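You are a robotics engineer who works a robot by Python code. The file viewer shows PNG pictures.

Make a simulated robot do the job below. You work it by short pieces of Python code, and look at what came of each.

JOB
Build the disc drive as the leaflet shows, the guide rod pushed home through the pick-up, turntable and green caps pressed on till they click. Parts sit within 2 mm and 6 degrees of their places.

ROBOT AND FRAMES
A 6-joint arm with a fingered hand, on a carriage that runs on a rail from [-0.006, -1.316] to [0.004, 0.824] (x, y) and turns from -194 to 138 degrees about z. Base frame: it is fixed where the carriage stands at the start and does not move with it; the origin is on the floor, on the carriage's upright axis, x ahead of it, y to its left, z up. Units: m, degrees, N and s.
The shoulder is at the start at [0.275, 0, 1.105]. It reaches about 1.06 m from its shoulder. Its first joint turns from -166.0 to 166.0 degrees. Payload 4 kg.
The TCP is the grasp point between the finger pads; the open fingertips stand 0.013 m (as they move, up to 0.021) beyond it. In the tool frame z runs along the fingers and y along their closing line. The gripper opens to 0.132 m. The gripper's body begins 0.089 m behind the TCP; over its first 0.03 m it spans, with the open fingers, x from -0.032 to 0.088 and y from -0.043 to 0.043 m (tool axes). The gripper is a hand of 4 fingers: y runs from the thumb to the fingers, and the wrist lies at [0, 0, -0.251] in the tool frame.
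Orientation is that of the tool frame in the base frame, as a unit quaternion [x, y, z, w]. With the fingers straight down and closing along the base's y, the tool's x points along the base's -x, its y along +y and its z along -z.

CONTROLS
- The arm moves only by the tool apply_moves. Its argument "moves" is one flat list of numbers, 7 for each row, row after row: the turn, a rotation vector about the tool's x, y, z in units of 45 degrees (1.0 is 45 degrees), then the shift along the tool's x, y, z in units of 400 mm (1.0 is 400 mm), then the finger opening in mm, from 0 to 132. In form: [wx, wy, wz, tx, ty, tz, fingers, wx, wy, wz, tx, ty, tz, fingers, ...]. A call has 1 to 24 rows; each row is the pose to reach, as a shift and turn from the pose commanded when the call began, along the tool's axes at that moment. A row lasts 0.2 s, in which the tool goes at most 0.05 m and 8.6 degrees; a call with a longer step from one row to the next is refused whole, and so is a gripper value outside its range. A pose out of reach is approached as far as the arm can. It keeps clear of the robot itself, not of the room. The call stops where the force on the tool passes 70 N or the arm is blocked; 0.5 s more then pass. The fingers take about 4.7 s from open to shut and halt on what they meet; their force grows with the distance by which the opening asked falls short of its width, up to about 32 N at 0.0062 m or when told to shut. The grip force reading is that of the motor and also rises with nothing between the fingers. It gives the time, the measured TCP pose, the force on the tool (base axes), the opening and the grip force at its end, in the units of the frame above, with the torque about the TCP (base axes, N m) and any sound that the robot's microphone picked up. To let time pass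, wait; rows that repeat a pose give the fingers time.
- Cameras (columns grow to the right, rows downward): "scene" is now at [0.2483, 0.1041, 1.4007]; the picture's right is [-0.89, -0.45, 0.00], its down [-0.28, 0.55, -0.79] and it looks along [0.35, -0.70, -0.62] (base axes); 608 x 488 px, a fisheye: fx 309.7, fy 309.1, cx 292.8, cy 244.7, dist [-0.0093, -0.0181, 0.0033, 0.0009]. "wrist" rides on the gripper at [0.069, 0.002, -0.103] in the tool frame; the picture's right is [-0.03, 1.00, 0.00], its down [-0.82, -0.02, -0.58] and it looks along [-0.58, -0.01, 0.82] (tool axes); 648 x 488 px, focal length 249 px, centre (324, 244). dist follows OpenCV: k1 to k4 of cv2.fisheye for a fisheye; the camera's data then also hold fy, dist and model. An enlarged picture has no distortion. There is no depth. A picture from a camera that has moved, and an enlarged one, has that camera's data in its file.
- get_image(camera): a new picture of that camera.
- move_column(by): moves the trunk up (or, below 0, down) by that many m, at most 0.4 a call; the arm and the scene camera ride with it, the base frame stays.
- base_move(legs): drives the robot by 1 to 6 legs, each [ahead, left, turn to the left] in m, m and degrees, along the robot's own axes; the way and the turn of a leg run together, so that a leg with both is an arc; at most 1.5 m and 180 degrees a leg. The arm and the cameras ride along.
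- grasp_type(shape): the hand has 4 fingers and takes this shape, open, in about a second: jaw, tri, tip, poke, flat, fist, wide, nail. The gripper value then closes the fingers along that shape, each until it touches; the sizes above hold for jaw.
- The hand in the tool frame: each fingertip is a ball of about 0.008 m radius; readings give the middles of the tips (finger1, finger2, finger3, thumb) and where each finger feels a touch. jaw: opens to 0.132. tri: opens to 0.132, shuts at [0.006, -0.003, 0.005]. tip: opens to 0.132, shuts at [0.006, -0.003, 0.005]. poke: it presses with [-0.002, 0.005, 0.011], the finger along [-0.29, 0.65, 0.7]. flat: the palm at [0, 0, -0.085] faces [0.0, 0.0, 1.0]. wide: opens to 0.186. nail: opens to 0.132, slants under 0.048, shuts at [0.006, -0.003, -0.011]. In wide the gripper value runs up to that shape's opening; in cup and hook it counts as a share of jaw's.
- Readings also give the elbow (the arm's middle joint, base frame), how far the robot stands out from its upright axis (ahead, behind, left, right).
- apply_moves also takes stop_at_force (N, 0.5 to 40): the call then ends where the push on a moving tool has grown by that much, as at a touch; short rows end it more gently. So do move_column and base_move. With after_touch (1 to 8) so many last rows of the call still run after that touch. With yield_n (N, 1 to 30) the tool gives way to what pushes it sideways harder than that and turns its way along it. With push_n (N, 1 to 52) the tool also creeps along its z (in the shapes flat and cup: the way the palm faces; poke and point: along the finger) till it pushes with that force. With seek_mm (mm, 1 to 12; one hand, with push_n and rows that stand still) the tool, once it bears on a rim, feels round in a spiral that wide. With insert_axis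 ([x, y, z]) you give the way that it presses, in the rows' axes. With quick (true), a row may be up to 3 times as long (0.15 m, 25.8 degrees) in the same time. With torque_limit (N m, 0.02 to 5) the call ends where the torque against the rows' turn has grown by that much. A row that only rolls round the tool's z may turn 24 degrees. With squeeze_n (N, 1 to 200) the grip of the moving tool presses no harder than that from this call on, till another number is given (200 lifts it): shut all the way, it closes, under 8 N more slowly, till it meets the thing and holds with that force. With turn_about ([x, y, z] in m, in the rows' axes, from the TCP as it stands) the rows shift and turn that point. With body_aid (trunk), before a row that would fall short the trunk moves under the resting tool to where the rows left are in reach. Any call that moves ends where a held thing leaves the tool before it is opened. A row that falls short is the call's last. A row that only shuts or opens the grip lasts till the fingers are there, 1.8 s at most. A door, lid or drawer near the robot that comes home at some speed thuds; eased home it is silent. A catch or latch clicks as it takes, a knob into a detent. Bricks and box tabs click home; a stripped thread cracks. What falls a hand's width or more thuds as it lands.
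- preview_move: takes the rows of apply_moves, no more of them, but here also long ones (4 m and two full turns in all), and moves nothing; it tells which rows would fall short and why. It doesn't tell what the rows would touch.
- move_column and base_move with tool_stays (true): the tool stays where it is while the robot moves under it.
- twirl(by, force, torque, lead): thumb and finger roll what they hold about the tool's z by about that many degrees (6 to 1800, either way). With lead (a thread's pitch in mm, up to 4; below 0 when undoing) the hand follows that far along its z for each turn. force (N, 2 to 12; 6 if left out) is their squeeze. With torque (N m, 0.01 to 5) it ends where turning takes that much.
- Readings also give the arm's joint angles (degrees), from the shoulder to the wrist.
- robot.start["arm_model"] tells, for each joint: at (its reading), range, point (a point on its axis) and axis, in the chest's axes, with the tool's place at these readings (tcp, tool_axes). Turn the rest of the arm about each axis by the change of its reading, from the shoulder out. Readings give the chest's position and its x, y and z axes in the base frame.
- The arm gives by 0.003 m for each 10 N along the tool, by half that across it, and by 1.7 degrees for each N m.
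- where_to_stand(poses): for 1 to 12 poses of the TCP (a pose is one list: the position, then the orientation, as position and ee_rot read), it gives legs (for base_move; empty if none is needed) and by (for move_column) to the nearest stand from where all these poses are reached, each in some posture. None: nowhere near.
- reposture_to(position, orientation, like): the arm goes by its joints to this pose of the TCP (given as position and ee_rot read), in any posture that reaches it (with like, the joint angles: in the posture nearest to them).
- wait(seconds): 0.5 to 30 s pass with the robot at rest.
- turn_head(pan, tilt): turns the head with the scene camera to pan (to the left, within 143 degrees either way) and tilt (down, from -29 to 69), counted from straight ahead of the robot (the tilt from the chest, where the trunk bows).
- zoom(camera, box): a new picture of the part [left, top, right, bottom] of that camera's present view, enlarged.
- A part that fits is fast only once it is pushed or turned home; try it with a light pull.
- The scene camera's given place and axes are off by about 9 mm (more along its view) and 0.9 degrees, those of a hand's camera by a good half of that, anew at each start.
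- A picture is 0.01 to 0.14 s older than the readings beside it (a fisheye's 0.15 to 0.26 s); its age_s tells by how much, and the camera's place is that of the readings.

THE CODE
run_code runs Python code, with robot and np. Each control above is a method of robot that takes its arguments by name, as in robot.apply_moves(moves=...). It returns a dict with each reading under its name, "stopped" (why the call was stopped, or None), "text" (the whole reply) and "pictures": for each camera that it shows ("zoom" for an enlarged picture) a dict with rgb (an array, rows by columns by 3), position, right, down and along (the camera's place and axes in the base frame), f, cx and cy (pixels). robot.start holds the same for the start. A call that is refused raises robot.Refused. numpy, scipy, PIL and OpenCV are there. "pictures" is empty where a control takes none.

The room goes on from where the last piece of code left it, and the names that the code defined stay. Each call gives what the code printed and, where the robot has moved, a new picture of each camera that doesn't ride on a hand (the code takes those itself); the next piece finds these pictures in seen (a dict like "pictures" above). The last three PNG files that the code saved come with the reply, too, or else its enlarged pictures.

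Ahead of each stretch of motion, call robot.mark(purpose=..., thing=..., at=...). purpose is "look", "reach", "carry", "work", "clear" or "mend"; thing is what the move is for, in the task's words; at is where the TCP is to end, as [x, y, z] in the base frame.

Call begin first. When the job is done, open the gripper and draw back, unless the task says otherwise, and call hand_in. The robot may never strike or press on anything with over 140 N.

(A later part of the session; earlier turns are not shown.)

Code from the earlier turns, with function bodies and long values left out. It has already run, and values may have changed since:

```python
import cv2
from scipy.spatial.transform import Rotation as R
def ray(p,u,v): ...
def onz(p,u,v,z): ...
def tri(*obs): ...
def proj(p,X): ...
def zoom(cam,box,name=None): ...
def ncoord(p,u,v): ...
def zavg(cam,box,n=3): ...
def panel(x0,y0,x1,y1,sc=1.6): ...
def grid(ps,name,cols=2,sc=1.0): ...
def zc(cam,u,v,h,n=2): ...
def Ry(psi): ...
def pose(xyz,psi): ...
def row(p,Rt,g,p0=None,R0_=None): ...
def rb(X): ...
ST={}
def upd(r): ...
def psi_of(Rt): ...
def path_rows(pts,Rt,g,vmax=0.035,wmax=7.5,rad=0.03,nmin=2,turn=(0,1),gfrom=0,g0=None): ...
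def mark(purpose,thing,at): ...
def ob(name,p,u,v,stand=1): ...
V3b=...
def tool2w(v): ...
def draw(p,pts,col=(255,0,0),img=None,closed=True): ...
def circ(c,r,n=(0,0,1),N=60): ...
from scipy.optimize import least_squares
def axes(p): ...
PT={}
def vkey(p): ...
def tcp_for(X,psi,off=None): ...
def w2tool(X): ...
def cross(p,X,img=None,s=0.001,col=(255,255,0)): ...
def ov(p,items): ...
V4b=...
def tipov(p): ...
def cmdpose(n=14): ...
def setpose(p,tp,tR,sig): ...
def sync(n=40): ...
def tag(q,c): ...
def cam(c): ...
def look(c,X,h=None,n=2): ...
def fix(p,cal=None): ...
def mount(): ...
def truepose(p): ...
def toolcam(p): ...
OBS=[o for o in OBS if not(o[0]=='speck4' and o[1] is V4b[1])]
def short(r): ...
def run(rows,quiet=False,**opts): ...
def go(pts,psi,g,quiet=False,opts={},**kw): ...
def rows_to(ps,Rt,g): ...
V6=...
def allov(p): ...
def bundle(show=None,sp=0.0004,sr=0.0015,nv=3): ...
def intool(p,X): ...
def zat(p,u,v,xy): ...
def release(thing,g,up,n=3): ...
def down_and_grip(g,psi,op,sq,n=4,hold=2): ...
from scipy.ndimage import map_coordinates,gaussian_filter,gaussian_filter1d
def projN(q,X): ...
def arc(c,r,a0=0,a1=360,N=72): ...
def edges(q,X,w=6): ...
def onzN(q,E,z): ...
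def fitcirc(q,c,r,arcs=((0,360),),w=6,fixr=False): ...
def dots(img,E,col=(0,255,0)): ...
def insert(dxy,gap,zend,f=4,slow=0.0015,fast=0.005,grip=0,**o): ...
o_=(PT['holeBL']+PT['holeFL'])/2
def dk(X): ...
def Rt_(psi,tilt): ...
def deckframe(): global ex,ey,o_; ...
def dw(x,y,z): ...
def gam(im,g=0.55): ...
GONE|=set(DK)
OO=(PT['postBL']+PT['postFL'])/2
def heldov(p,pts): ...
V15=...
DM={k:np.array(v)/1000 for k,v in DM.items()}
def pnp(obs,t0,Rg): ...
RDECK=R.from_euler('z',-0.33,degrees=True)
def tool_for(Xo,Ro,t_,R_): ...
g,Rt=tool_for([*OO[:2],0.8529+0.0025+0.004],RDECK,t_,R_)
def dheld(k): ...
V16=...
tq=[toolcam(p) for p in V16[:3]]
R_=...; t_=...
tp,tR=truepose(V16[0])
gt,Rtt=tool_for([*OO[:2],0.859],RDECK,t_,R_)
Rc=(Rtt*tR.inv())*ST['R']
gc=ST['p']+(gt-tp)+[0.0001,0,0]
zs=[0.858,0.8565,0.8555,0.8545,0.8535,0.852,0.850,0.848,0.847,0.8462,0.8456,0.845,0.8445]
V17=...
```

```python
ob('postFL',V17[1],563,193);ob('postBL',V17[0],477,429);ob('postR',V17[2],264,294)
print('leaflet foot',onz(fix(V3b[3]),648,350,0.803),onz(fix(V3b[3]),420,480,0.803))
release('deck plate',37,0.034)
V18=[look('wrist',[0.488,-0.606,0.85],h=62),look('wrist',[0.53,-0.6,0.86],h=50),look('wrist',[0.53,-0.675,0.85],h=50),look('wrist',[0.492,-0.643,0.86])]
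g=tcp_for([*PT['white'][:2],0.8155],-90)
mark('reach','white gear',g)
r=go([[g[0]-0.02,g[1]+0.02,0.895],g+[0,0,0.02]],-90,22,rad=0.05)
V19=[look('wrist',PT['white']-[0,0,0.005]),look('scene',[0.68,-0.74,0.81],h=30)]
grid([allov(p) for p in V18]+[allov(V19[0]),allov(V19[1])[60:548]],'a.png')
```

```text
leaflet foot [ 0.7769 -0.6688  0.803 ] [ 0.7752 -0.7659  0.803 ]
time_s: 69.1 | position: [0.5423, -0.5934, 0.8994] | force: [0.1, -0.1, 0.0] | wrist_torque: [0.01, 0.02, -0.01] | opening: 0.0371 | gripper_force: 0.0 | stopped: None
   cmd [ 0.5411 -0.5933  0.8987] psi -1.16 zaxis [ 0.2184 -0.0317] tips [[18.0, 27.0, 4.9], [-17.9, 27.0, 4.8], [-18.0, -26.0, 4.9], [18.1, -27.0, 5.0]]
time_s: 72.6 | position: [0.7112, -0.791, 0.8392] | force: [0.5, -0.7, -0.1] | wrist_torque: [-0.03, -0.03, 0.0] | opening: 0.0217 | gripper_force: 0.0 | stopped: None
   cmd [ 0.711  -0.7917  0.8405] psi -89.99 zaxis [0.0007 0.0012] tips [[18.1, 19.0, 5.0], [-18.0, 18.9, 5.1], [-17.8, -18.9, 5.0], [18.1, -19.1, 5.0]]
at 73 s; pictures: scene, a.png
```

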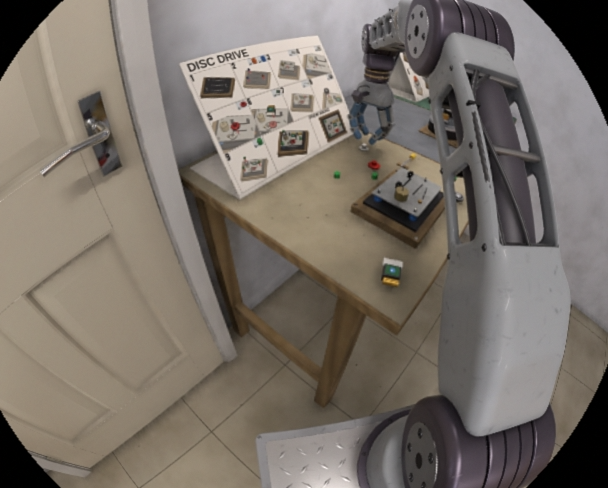

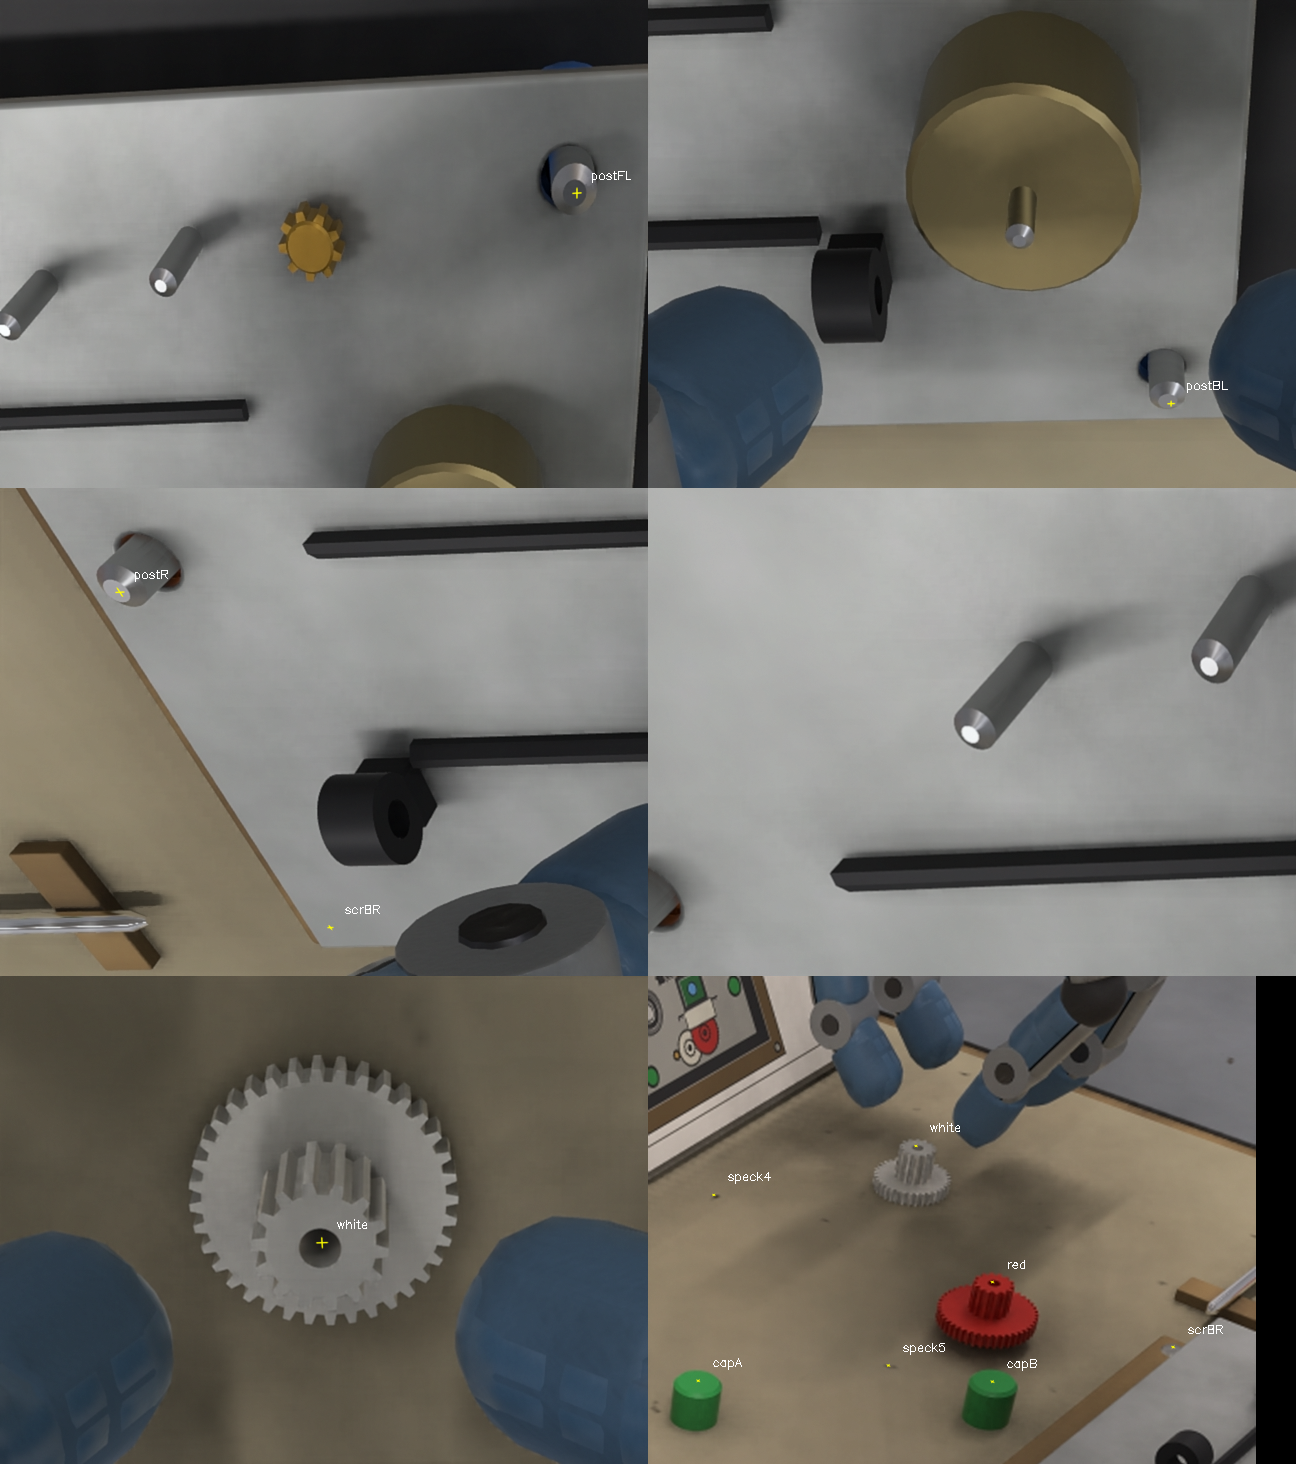

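```python
ob('postFL',V18[0],574,193);ob('pinW',V18[0],160.5,286);ob('pinion',V18[0],310.5,248);ob('spindle',V18[1],371.5,240.5);ob('postBL',V18[1],520,402);ob('supL',V18[1],230.5,295)
ob('postR',V18[2],116.5,102.5);ob('supR',V18[2],399,331);ob('pinR',V18[3],322,246.5);ob('pinW',V18[3],561,178);ob('white',V19[0],320,272);ob('white',V19[1],269,171);ob('red',V19[1],346,307);ob('rodtip',V18[2],148,435.5);ob('rodtip',V19[1],561,337);ob('rodtip',V6[1],231,355)
bundle(['white','red','rodtip'],nv=2)
fq=[fix(p) for p in V18]
DO,DR=pnp([(fq[0],DM['pinW'],160.5,286),(fq[0],DM['pinion'],310.5,248),(fq[1],DM['spindle'],371.5,240.5),(fq[1],DM['supL'],230.5,295),(fq[2],DM['supR'],399,331),(fq[3],DM['pinR'],322,246.5)],[*OO[:2],0.845],RDECK)
print(DO,DR.as_rotvec(degrees=True))
for k in('pinW','pinR','pinion','spindle','supL','supR'): PT[k]=DO+DR.apply(DM[k]);print(k,PT[k])
q=fix(V19[0]);W=PT['white']
print('hole',fitcirc(q,W,0.0018,w=4)[:3])
zd=zat(q,324,231.5,W);print('disc top',zd, 'disc r',np.linalg.norm(onz(q,189,228,zd)-onz(q,459,224,zd))/2,'pinion r',np.linalg.norm(onz(q,251,268,W[2])-onz(q,389,275,W[2]))/2)
def teeth(q,c,r,a0=0,a1=360,ns=range(8,60),ch=None):
    t=np.radians(np.linspace(a0,a1,720));X=np.array(c)+r*np.c_[np.cos(t),np.sin(t),0*t];uv=projN(q,X)
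    im=q['rgb'].astype(float);im=im.mean(2) if ch is None else im@np.array(ch,float)
    s=map_coordinates(im,[uv[:,1]-0.5,uv[:,0]-0.5],order=1);s-=s.mean()
    F={n:(s*np.exp(1j*n*t)).mean() for n in ns};n=max(F,key=lambda n:abs(F[n]))
    return n,round(np.degrees(np.angle(F[n]))/n,2),round(abs(F[n]),1)
print([teeth(q,[*W[:2],zd],r_) for r_ in(0.0112,0.0116,0.012)],teeth(q,W,0.0054,0,180))
print([teeth(fq[0],PT['pinion'],r_,ch=[1,0,-1]) for r_ in(0.0033,0.0037)])
SD=look('scene',[0.52,-0.63,0.85],h=36);grid([allov(SD)],'a.png',1,1.5)
```

```text
rms 4.88 wrist [-0.0036 -0.0033  0.004   0.005  -0.0049  0.0017] tips rms 3.6 mount [ 0.0719  0.0071 -0.0988]
  outlier pinR0 wrist None [-0.0611  3.1092]
  outlier speck4 scene 22.5 [-0.8489 -3.8258]
  outlier white scene 72.6 [ 0.279  52.3503]
  outlier red scene 72.6 [-0.4222 54.2418]
  outlier rodtip wrist 69.1 [-0.7038  3.4254]
  outlier rodtip scene 72.6 [-0.7689 50.9783]
white [ 0.7109 -0.7738  0.8169]
red [ 0.6445 -0.711   0.8208]
rodtip [ 0.5963 -0.7591  0.8101]
view 69.1 tcp true-cmd mm [-0.02  0.57  0.2 ] deg [-0.1  -0.11  0.07]
view 72.6 tcp true-cmd mm [ 0.09  0.15 -0.08] deg [ 0.01 -0.01  0.  ]
pnp res [-0.2  1.2 -1.   0.3  0.6 -0.6  0.7  0.8 -0.4 -0.6  0.1 -0.7]
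[ 0.5229 -0.5769  0.8455] [-0.0018  0.68   -0.5434]
pinW [ 0.4884 -0.6229  0.8605]
pinR [ 0.4921 -0.6426  0.8605]
pinion [ 0.4884 -0.6074  0.8502]
spindle [ 0.5232 -0.5929  0.8698]
supL [ 0.5406 -0.6129  0.8551]
supR [ 0.5401 -0.6678  0.8551]
hole (array([ 0.7109, -0.7738,  0.8169]), np.float64(0.0018378226150814847), 7.546256836839542e-07)
disc top 0.8077875721245159 disc r 0.012487133252085636 pinion r 0.006051560771155374
[(35, np.float64(3.0), np.float64(6.6)), (35, np.float64(2.86), np.float64(11.0)), (36, np.float64(0.21), np.float64(11.8))] (14, np.float64(-5.58), np.float64(12.1))
[(9, np.float64(-10.67), np.float64(18.1)), (9, np.float64(-10.79), np.float64(8.7))]
at 73 s; pictures: a.png
```

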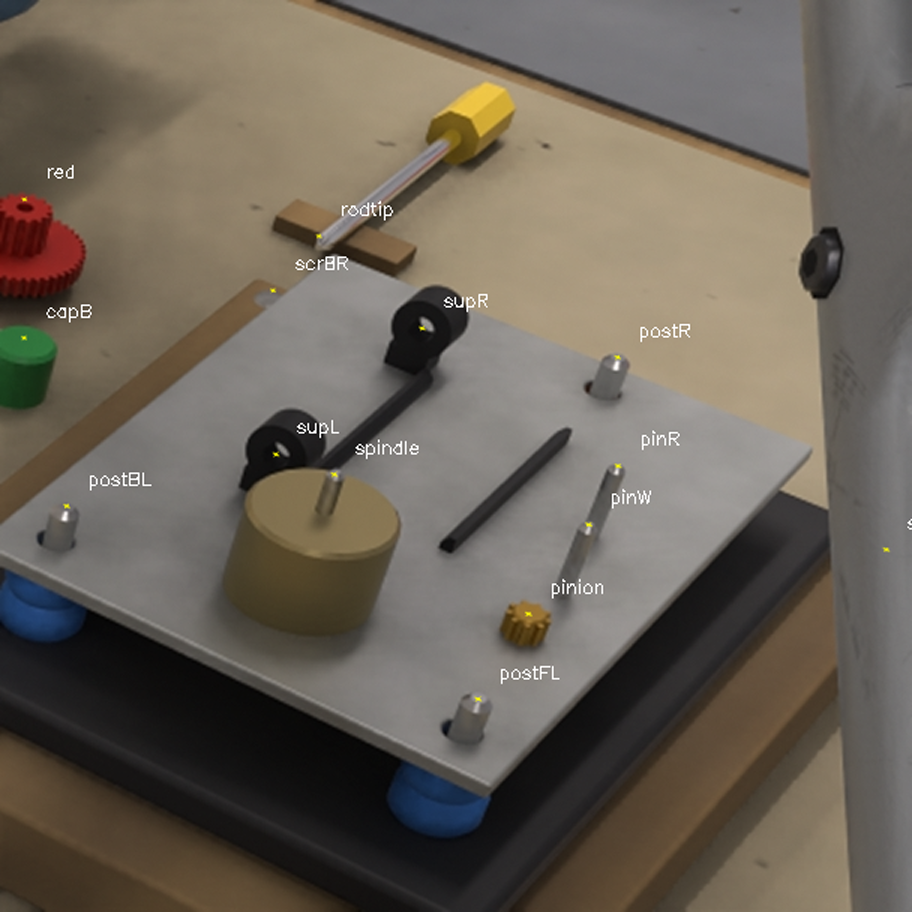

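```python
OBS=[(o[0],o[1],o[2],o[3]+60,o[4]) if o[1] is V19[1] else o for o in OBS]
for k,u_,v_ in [('postR',617,358),('postFL',478,701),('postBL',67,508),('spindle',335,475),('pinR',618,466.5),('pinW',588,525.5),('pinion',528,613),('supR',422,327),('supL',276,454),('rodtip',320,246)]: ob(k,SD,u_/1.5,v_/1.5)
bundle(['white','red','rodtip','pinW','pinR','spindle','supL','supR'],nv=2)
X=tool2w(intool(V19[0],PT['white']))
g=tcp_for([*X[:2],0.8150],-90)
r=down_and_grip(g,-90,20,6)
V20=[look('wrist',PT['white']-[0,0,0.005],h=44),look('scene',PT['white'],h=28)]
grid([allov(V20[0]),allov(V20[1])[:488]],'a.png')
```

```text
rms 0.63 wrist [-0.0024 -0.0023  0.0048  0.0049 -0.0047  0.0016] tips rms 3.6 mount [ 0.0718  0.0069 -0.0989]
  outlier pinR0 wrist None [-0.1465  3.3991]
white [ 0.7109 -0.7739  0.8163]
red [ 0.6444 -0.711   0.8204]
rodtip [ 0.5963 -0.7597  0.8087]
pinW [ 0.4883 -0.623   0.8603]
pinR [ 0.4921 -0.6427  0.8605]
spindle [ 0.5232 -0.593   0.8699]
supL [ 0.5405 -0.613   0.8552]
supR [ 0.5398 -0.6675  0.8556]
view 69.1 tcp true-cmd mm [0.03 0.47 0.25] deg [-0.08 -0.05  0.05]
view 72.6 tcp true-cmd mm [ 0.08  0.25 -0.13] deg [ 0.02 -0.01  0.  ]
time_s: 75.1 | position: [0.7117, -0.7918, 0.8215] | force: [0.0, -0.5, 0.8] | mean force: [-0.1, -0.08, 0.48] | wrist_torque: [0.0, -0.05, 0.0] | opening: 0.0022 | gripper_force: 6.0 | touch: [[0.018, 0.0058, 0.0065], -, -, [0.0181, -0.0045, 0.0055]] | stopped: None
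   cmd [ 0.7109 -0.7922  0.8199] psi -90.01 zaxis [0.0002 0.0001] tips [[18.1, 10.9, 4.9], [-17.9, 6.0, 3.9], [-17.8, -6.0, 3.9], [18.1, -9.1, 4.9]]
at 75 s; pictures: scene, a.png
```

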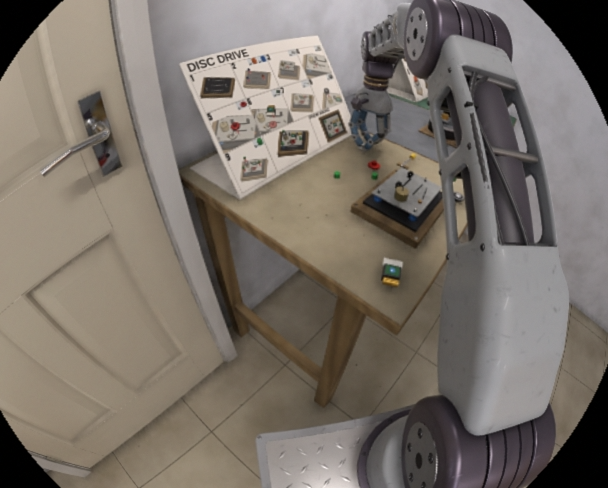

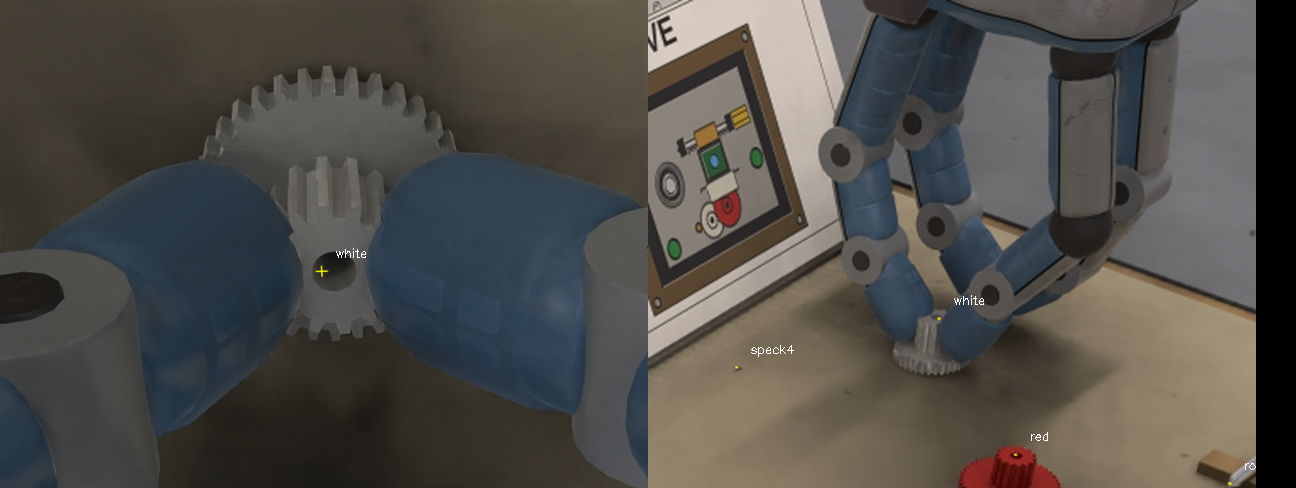

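```python
GONE.add('white')
HW=np.array([0.0183,0.001,0.0168])
g=tcp_for(PT['pinW']+[0,0,0.004],-90,HW)
mark('carry','white gear',g-[0,0,0.0185])
r=go([[*ST['p'][:2],0.905],g+[0,0,0.024],g],-90,0,rad=0.04,vmax=0.04)
V21=[look('wrist',tool2w([0.018,0,0.016]),h=46),look('wrist',PT['postFL']+[0,-0.013,0],h=62),look('wrist',PT['spindle']),look('scene',PT['pinW']+[0,0,0.005],h=30)]
grid([allov(p)[:488] for p in V21],'a.png')
```

```text
time_s: 78.1 | position: [0.4865, -0.6415, 0.8799] | force: [0.8, 0.3, 0.9] | wrist_torque: [-0.02, 0.0, 0.01] | opening: 0.0022 | gripper_force: 5.1 | touch: [[0.0179, 0.007, 0.0053], -, -, [0.0183, -0.0042, 0.0055]] | stopped: None
   cmd [ 0.4873 -0.641   0.8813] psi -89.93 zaxis [-0.0008  0.0004] tips [[18.0, 10.9, 5.1], [-18.1, 6.0, 4.0], [-18.0, -6.0, 4.1], [17.9, -9.0, 5.0]]
at 78 s; pictures: scene, a.png
```

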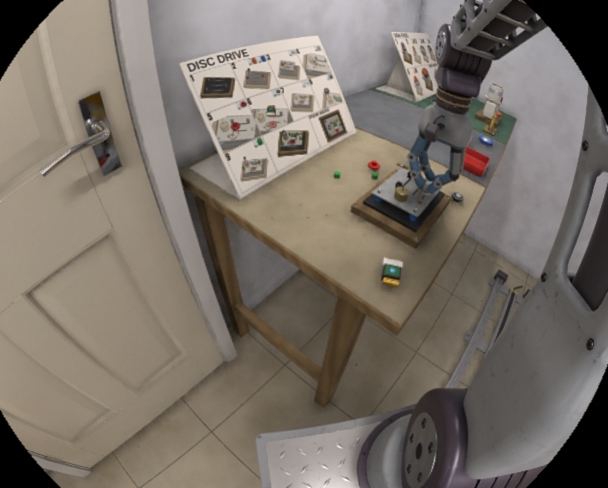

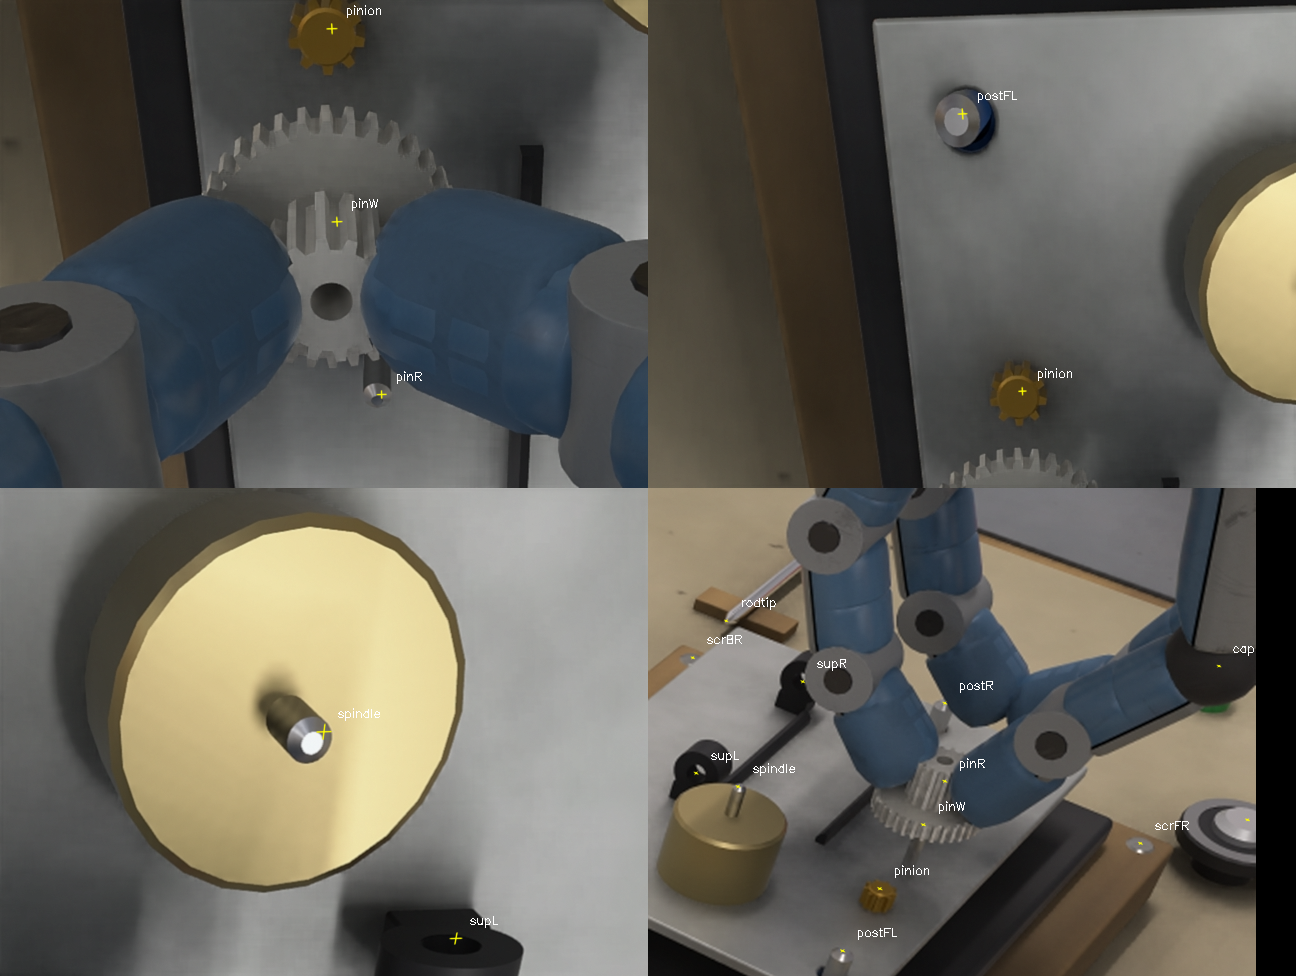

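```python
ob('pinR',V21[0],377.5,400);ob('postFL',V21[1],308,121.5);ob('pinion',V21[1],370,397);ob('spindle',V21[2],312,254.5);ob('supL',V21[2],451,456)
bundle(['pinW','pinR','pinion'],nv=1)
q=toolcam(V21[0]);zt_=intool(V20[0],PT['white'])[2];print(zt_)
c,r_,e,E=fitcirc(q,onz(q,331,302,zt_),0.00184,w=4);print(c,r_,e)
print('hole r before',fitcirc(fix(V19[0]),PT['white'],0.0018,w=4)[:2])
print('tri',intool(V21[0],tri((fix(V21[0]),*projN(q,c)[0]),(fix(V21[3]),297.5,272))[0]))
print('pin',intool(V21[0],PT['pinW']),'pinion',intool(V21[0],PT['pinion']))
def big(p,k=2):
    q=dict(p);q['rgb']=cv2.resize(p['rgb'],None,fx=k,fy=k,interpolation=cv2.INTER_CUBIC);q['f']=p['f']*k;q['cx']=p['cx']*k;q['cy']=p['cy']*k;return q
qb=big(q);img=gam(qb['rgb'],0.7)
for dz_,rr_ in((0,0.006),(0.0092,0.0125),(0.0132,0.0125)): draw(qb,circ(c+[0,0,dz_],rr_),(255,0,0),img)
q0=big(fix(V19[0]));img0=gam(q0['rgb'],0.7)
for dz_,rr_ in((0,0.006),(0.0092,0.0125),(0.0132,0.0125)): draw(q0,circ(PT['white']-[0,0,dz_],rr_),(255,0,0),img0)
grid([img[0:800,330:970],img0[0:800,330:970]],'a.png')
```

```text
rms 0.63 wrist [-0.0025 -0.0021  0.005   0.0048 -0.0048  0.0014] tips rms 3.9 mount [ 0.0719  0.0069 -0.0991]
  outlier pinR0 wrist None [-0.148   3.4052]
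pinW [ 0.4882 -0.623   0.8604]
pinR [ 0.4921 -0.6428  0.8605]
pinion [ 0.4882 -0.6073  0.8505]
view 78.1 tcp true-cmd mm [ 0.41  0.49 -0.17] deg [ 0.03 -0.03 -0.07]
0.003540680281694516
[0.0184 0.0011 0.0035] 0.0018302350294247952 1.9245482635039664e-05
hole r before (array([ 0.7108, -0.7739,  0.8164]), np.float64(0.0018490041706258654))
tri [0.0192 0.0011 0.0021]
pin [0.0175 0.0005 0.0207] pinion [0.0331 0.0005 0.0306]
at 78 s; pictures: a.png
```

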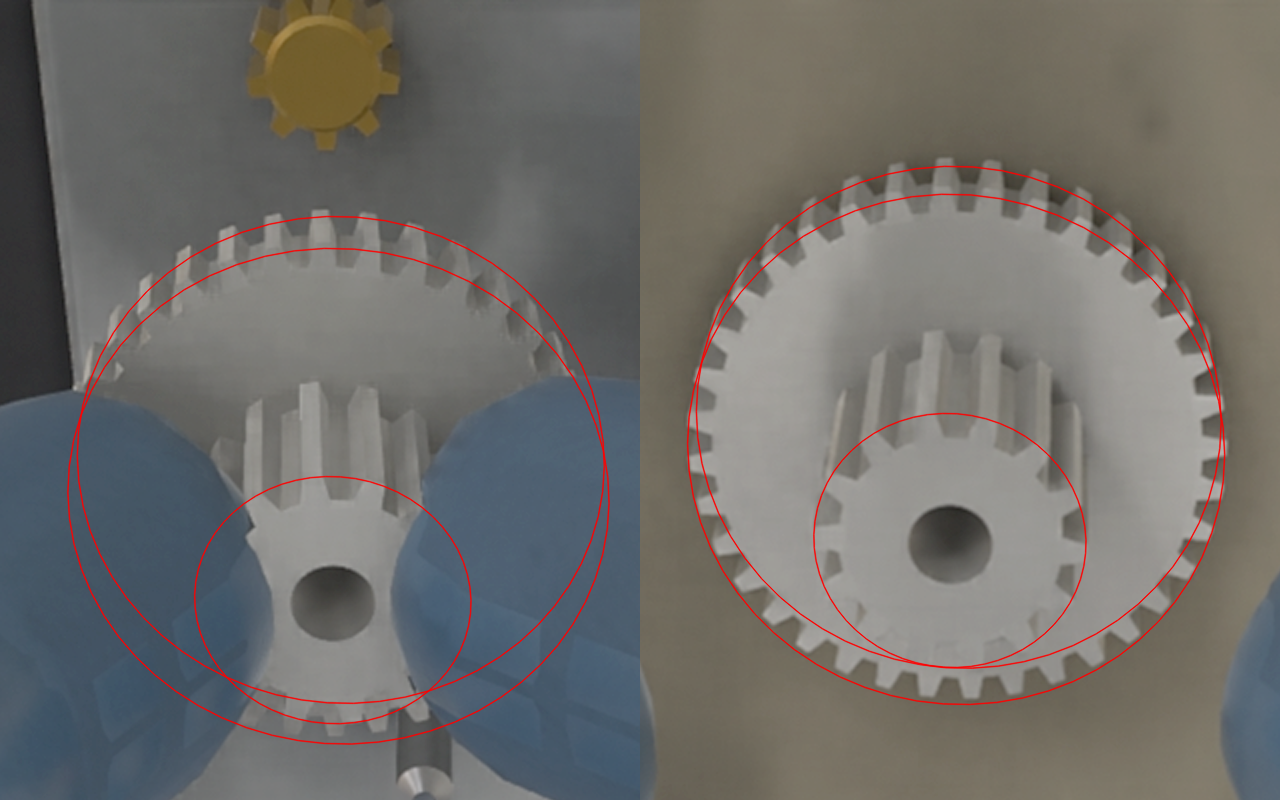

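```python
def insert2(H,Xt,Rt,depth,f=3,slow=0.0012,fast=0.003,grip=0,pre=0.0015,**o):
    """H: held point (tool frame); Xt: the pin's top (world, commanded frame); goes on by depth"""
    g=tcp_for(Xt,Rt,H);Rt=Ry(Rt) if np.isscalar(Rt) else Rt
    h=ST['p'][2]-g[2];hs=[]
    while h>pre+1e-5: h=max(pre,h-min(0.005,max(0.0012,(h-pre)/2)));hs.append(h)
    while h>-depth+1e-5:
        st=slow if h>-0.0025 else min(fast,max(0.0008,(h+depth)/2));h=max(h-st,-depth);hs.append(h)
    r=run(rows_to([g+[0,0,h] for h in hs],Rt,grip),stop_at_force=f,**o);print('depth',g[2]-ST['p'][2]);return r
r=insert2([0.0186,0.0007,0.017],tool2w(intool(V21[0],PT['pinW'])),-95.1,0.0142)
V22=[look('wrist',tool2w([0.02,0,0.016]),h=46),look('scene',PT['pinW'],h=30)]
grid([allov(p)[:488] for p in V22],'a.png')
```

```text
time_s: 80.8 | position: [0.4874, -0.6411, 0.8638] | force: [-0.7, 0.7, 0.8] | wrist_torque: [0.02, -0.01, 0.05] | opening: 0.0025 | gripper_force: 5.9 | touch: [[0.0186, 0.0056, 0.0063], -, -, [0.0193, -0.0039, 0.006]] | stopped: None
   cmd [ 0.4855 -0.6421  0.8632] psi -95.09 zaxis [ 0.0011 -0.0005] tips [[18.0, 10.9, 4.9], [-18.0, 6.0, 3.9], [-17.9, -6.1, 3.9], [18.1, -9.0, 4.9]]
depth 0.014312244091237325
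at 81 s; pictures: scene, a.png
```

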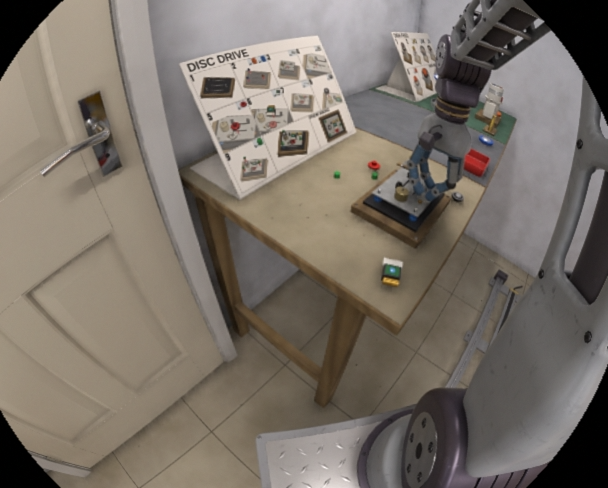

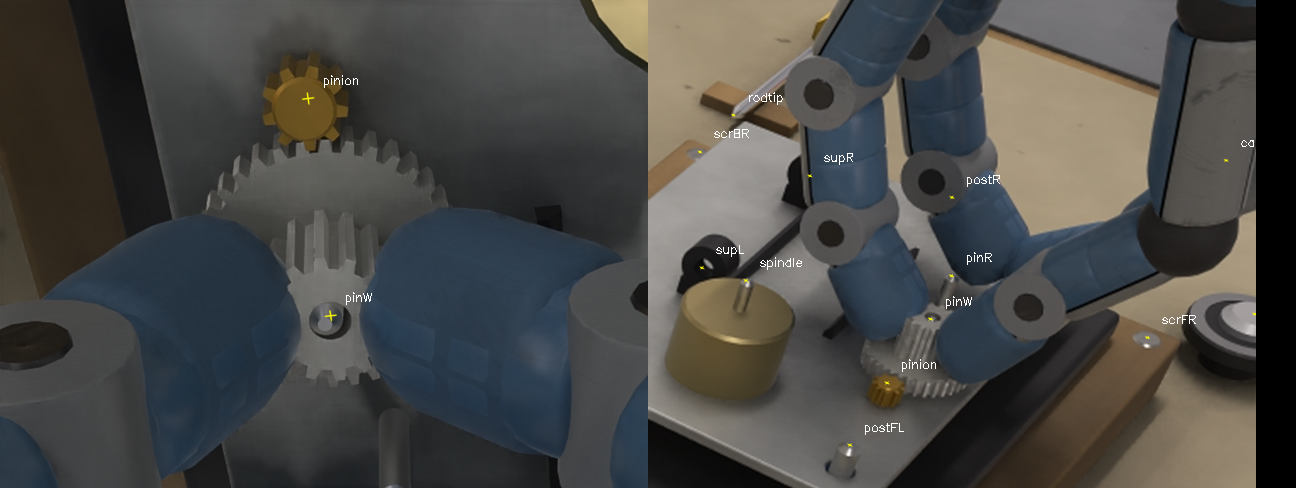

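```python
release('white gear',20,0.025)
V23=[look('wrist',PT['pinW']-[0,0,0.007],h=46),look('scene',PT['pinW'],h=30),look('scene',PT['red'],h=28)]
def stack(p,c,L,k=1):
    q=big(fix(p),k);img=gam(q['rgb'],0.7)
    for z,rr_ in L: draw(q,circ([c[0],c[1],z],rr_),(0,255,255),img)
    return img
ZT=0.803
L=[(PT['red'][2],0.006),(ZT+0.0095,0.0145),(ZT+0.005,0.0145)]
grid([allov(V23[0]),allov(V23[1])[60:548],stack(V23[2],PT['red'],L,3)[700:1188,600:1248],stack(V4b[1],PT['red'],L,2)[50:538,100:748]],'a.png')
```

```text
time_s: 83.0 | position: [0.4857, -0.6419, 0.8873] | force: [0.1, 0.0, -0.1] | wrist_torque: [-0.01, 0.02, 0.02] | opening: 0.0188 | gripper_force: 0.0 | stopped: None
   cmd [ 0.4855 -0.6421  0.8883] psi -95.10 zaxis [ 0.0002 -0.0022] tips [[17.9, 17.9, 5.0], [-18.1, 17.9, 5.0], [-17.9, -18.1, 5.0], [18.0, -18.0, 6.0]]
at 83 s; pictures: scene, a.png
```

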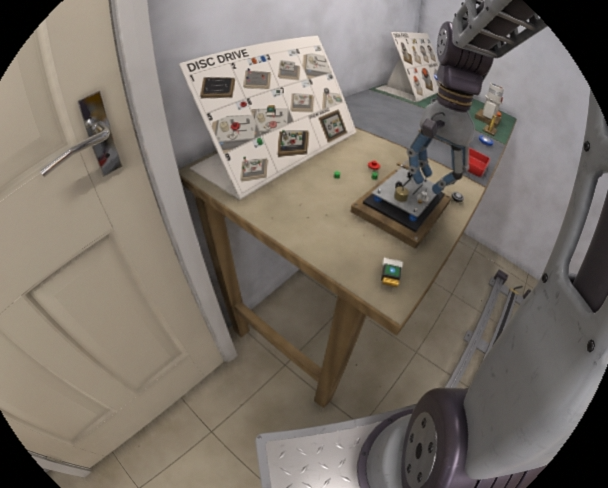

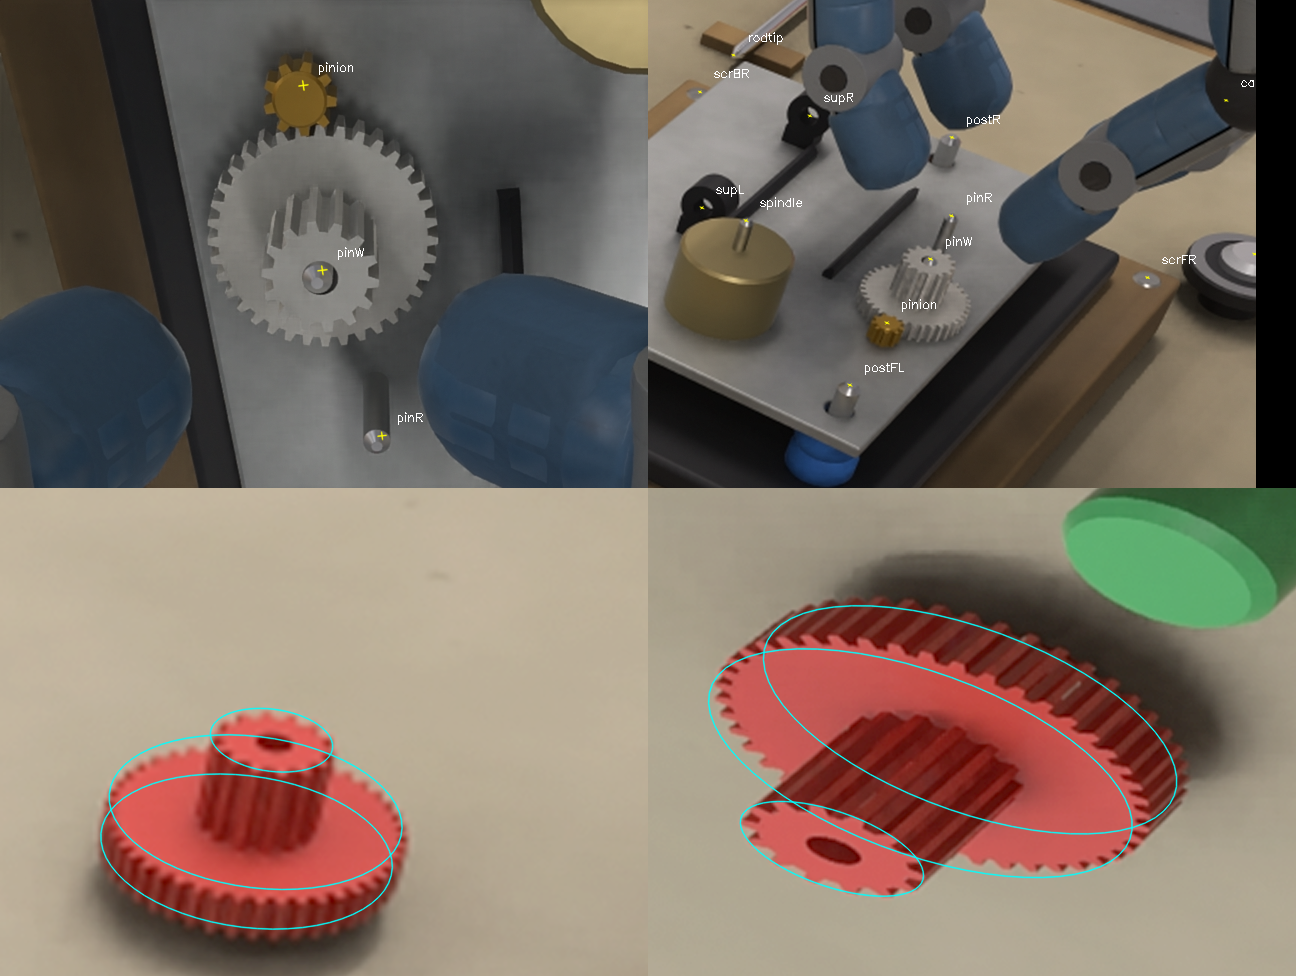

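```python
ob('pinR',V23[0],376,446);ob('pinW',V23[0],316,282);ob('pinion',V23[0],299,100)
g=tcp_for([*PT['red'][:2],0.819],-90)
mark('reach','red gear',g)
r=go([[g[0],g[1],0.893],g+[0,0,0.02]],-90,20,rad=0.045)
V24=[look('wrist',PT['red']-[0,0,0.005]),look('wrist',PT['capB']),look('wrist',PT['rodtip'])]
grid([allov(p) for p in V24],'a.png',3)
```

```text
time_s: 85.2 | position: [0.6441, -0.7299, 0.8452] | force: [-0.1, 0.3, -0.9] | wrist_torque: [-0.02, 0.01, -0.02] | opening: 0.0188 | gripper_force: 0.0 | stopped: None
   cmd [ 0.6442 -0.7291  0.8439] psi -90.04 zaxis [0.0009 0.0019] tips [[18.1, 17.9, 5.1], [-18.0, 17.9, 5.2], [-18.0, -18.0, 5.1], [18.1, -18.0, 6.0]]
at 85 s; pictures: scene, a.png
```

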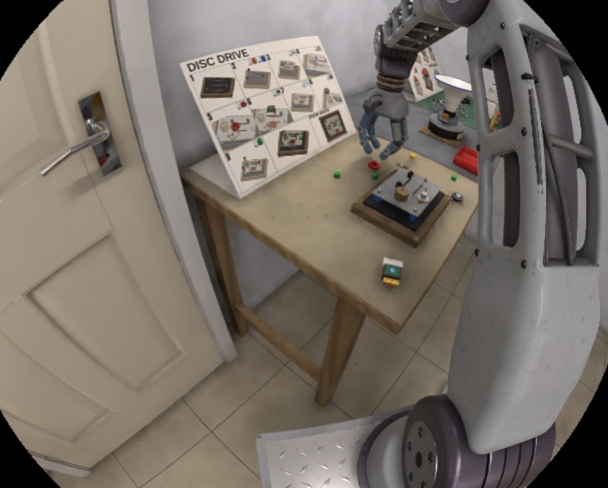

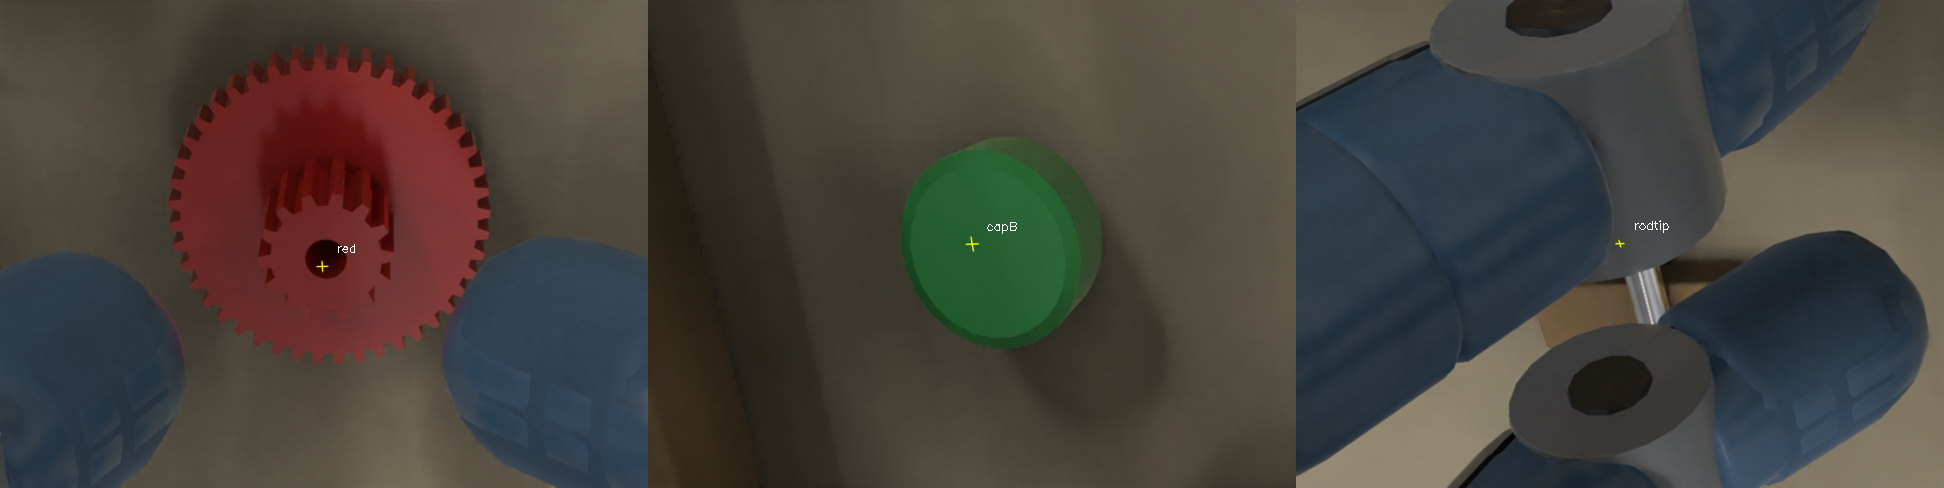

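```python
ob('red',V24[0],326,259);ob('capB',V24[1],340,251)
bundle(['red','capB','pinR','pinW'],nv=2)
q=fix(V24[0]);print('teeth',[teeth(q,[*PT['red'][:2],PT['red'][2]-0.009],r_,ch=[1,-1,0]) for r_ in(0.0138,0.0142)],teeth(q,PT['red'],0.0053,0,180,ch=[1,0,0]))
print('white pinion',teeth(fix(V23[0]),onz(fix(V23[0]),320,278,0.8598),0.0054,0,180))
X=tool2w(intool(V24[0],PT['red']))
g=tcp_for([*X[:2],0.8188],-90)
r=down_and_grip(g,-90,20,6)
zt_=ST['p'][2]-PT['red'][2];GONE.add('red')
V25=[look('wrist',tool2w([0.018,0,0.016]),h=46)]
if ST['tips'][0][1]-ST['tips'][3][1]>0.018:
    HR=np.array([0.0183,(ST['tips'][0][1]+ST['tips'][3][1])/2,ST['p'][2]-ZT])
    g=tcp_for(PT['pinR']+[0,0,0.004],-90,HR)
    mark('carry','red gear',g-[0,0,0.0185])
    r=go([[*ST['p'][:2],0.908],g+[0,0,0.022],g],-90,0,rad=0.03,vmax=0.04)
    V25+=[look('wrist',tool2w([0.022,0,0.02]),h=50),look('wrist',PT['postFL']+[0,-0.018,0],h=70),look('scene',PT['pinR']+[0,0,0.005],h=30)]
grid([allov(p)[:488] for p in V25],'a.png')
```

```text
rms 0.64 wrist [-0.0017 -0.0015  0.005   0.0047 -0.0047  0.0012] tips rms 4.2 mount [ 0.072   0.0068 -0.0993]
  outlier pinR0 wrist None [-0.1794  3.451 ]
red [ 0.6441 -0.7105  0.8206]
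capB [ 0.6203 -0.674   0.8141]
pinR [ 0.492  -0.6429  0.8605]
pinW [ 0.4881 -0.623   0.8606]
view 83.0 tcp true-cmd mm [ 0.62  0.9  -0.2 ] deg [ 0.08 -0.04  0.03]
view 85.2 tcp true-cmd mm [-0.48 -0.13  0.39] deg [-0.02  0.04 -0.03]
teeth [(44, np.float64(0.68), np.float64(6.4)), (44, np.float64(0.66), np.float64(13.1))] (14, np.float64(0.76), np.float64(11.6))
white pinion (14, np.float64(-11.67), np.float64(15.1))
time_s: 87.5 | position: [0.6453, -0.7285, 0.8235] | force: [-0.1, 0.0, 0.8] | mean force: [-0.02, -0.09, 0.79] | wrist_torque: [0.01, -0.02, 0.01] | opening: 0.0051 | gripper_force: 5.8 | touch: [[0.0182, 0.0133, 0.0147], -, -, [0.0165, -0.0142, 0.014]] | stopped: None
   cmd [ 0.6446 -0.7284  0.8238] psi -89.89 zaxis [ 0.0001 -0.0021] tips [[18.0, 14.1, 6.0], [-18.0, 6.0, 4.0], [-17.9, -5.9, 4.2], [18.1, -12.9, 6.0]]
time_s: 90.0 | position: [0.4916, -0.6607, 0.887] | force: [-0.2, -0.7, -0.4] | wrist_torque: [-0.02, 0.01, 0.01] | opening: 0.0052 | gripper_force: 5.8 | touch: [[0.0182, 0.0137, 0.0157], -, -, [0.0169, -0.0149, 0.0145]] | stopped: None
   cmd [ 0.4916 -0.6609  0.8855] psi -90.18 zaxis [-0.0005  0.0011] tips [[18.0, 14.9, 6.0], [-18.0, 6.0, 4.0], [-18.0, -6.1, 4.0], [18.1, -13.0, 5.9]]
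at 90 s; pictures: scene, a.png
```

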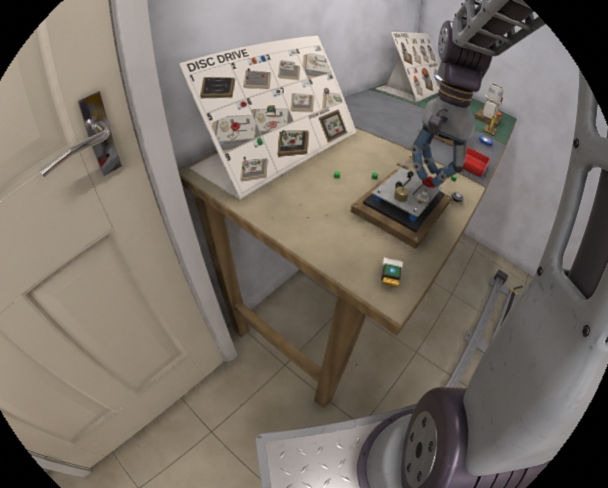

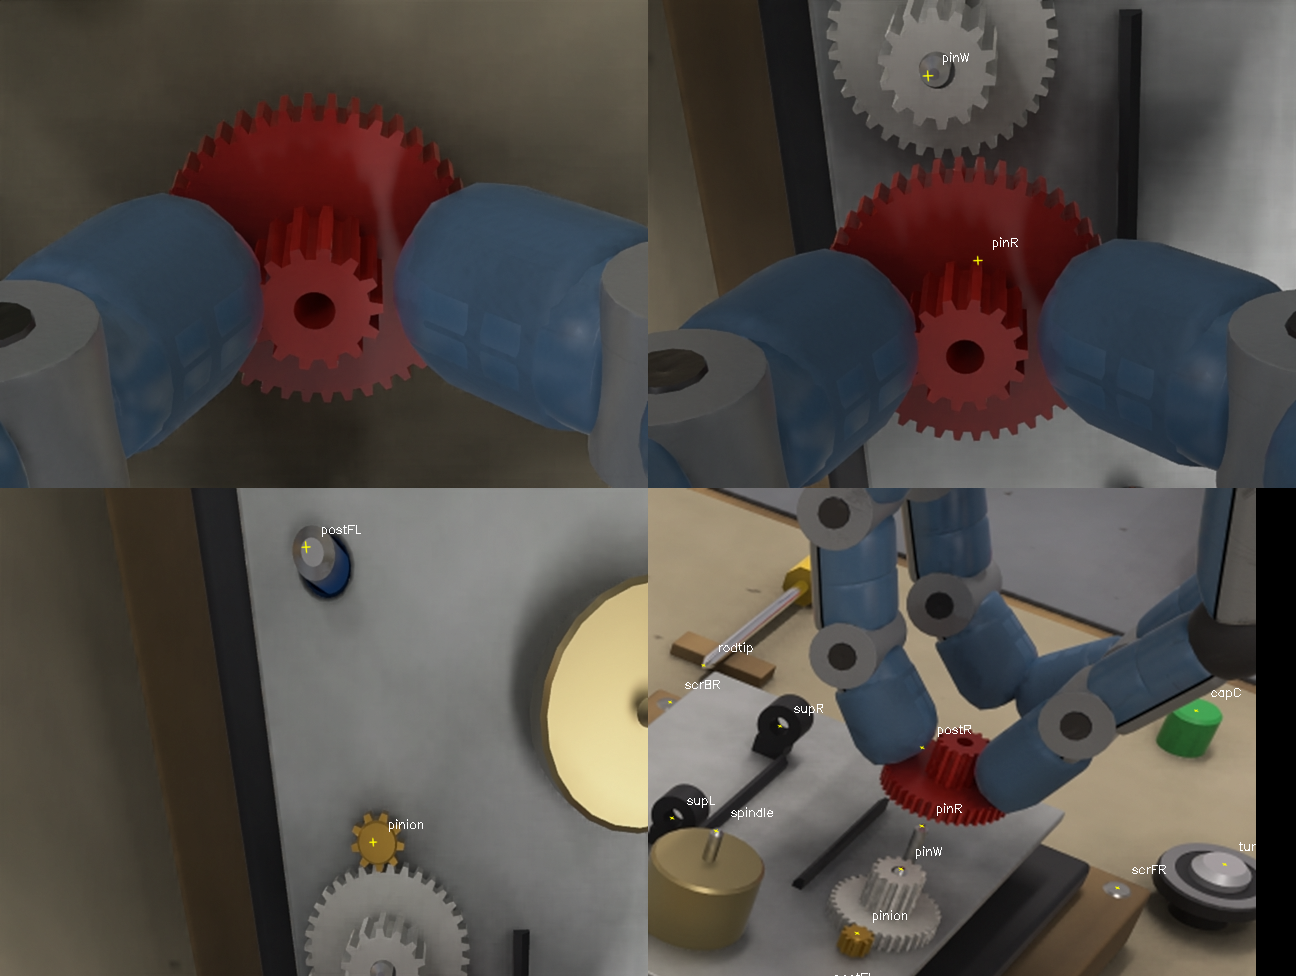

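```python
ob('pinW',V25[1],285.5,74);ob('postFL',V25[2],312,64);ob('pinion',V25[2],377,355)
bundle(['pinR'],nv=1)
q=toolcam(V25[1])
c,r_,e,E=fitcirc(q,onz(q,317,357,zt_),0.00184,w=4);print(c,r_,e,'before',fitcirc(fix(V24[0]),PT['red'],0.0018,w=4)[:2])
print('tri',intool(V25[1],tri((fix(V25[1]),*projN(q,c)[0]),(fix(V25[3]),317,254))[0]))
pr=intool(V25[1],PT['pinR']);pw=intool(V25[1],PT['pinW']);print('pin',pr,pw)
qf=fix(V25[1]);tp,tR=truepose(V25[1]);cw=tp+tR.apply(c)
print('red disc',teeth(qf,cw-[0,0,0.009],0.0142,-130,-50,ns=[44],ch=[1,-1,0]),'red pinion',teeth(qf,cw,0.0053,-60,120,ns=[14],ch=[1,0,0]))
wc=onz(qf,289.5,70,0.8598);print(wc,'white pinion',teeth(qf,wc,0.0054,0,180,ns=[14]))
d=wc-PT['pinR'];print('dir to white',np.degrees(np.arctan2(d[1],d[0])),np.linalg.norm(d[:2]))
qb=big(q);img=gam(qb['rgb'],0.7)
for dz_,rr_ in((0,0.006),(0.009,0.0147),(0.013,0.0147)): draw(qb,circ(c+[0,0,dz_],rr_),(0,255,255),img)
img0=stack(V24[0],PT['red'],[(PT['red'][2]-dz_,rr_) for dz_,rr_ in((0,0.006),(0.009,0.0147),(0.013,0.0147))],2)
grid([img[250:950,300:980],img0[50:750,320:1000]],'a.png')
```

```text
rms 0.64 wrist [-0.0015 -0.0014  0.0049  0.0047 -0.0046  0.0012] tips rms 4.1 mount [ 0.072   0.0068 -0.0993]
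  outlier pinR0 wrist None [-0.1912  3.4552]
pinR [ 0.492  -0.6429  0.8605]
view 90.0 tcp true-cmd mm [-0.43  0.21  0.73] deg [ 0.01  0.04 -0.01]
[ 0.0177 -0.0003  0.0032] 0.0018019592654621743 3.2526065174565133e-18 before (array([ 0.6442, -0.7105,  0.8205]), np.float64(0.001817122292533038))
tri [ 0.0184 -0.0007  0.0013]
pin [0.0178 0.0007 0.0258] [ 0.0376 -0.0032  0.0257]
red disc (44, np.float64(-0.05), np.float64(12.4)) red pinion (14, np.float64(0.71), np.float64(12.2))
[ 0.4885 -0.6227  0.8598] white pinion (14, np.float64(-11.5), np.float64(10.7))
dir to white 99.88836258572547 0.020465049006366552
at 90 s; pictures: a.png
```

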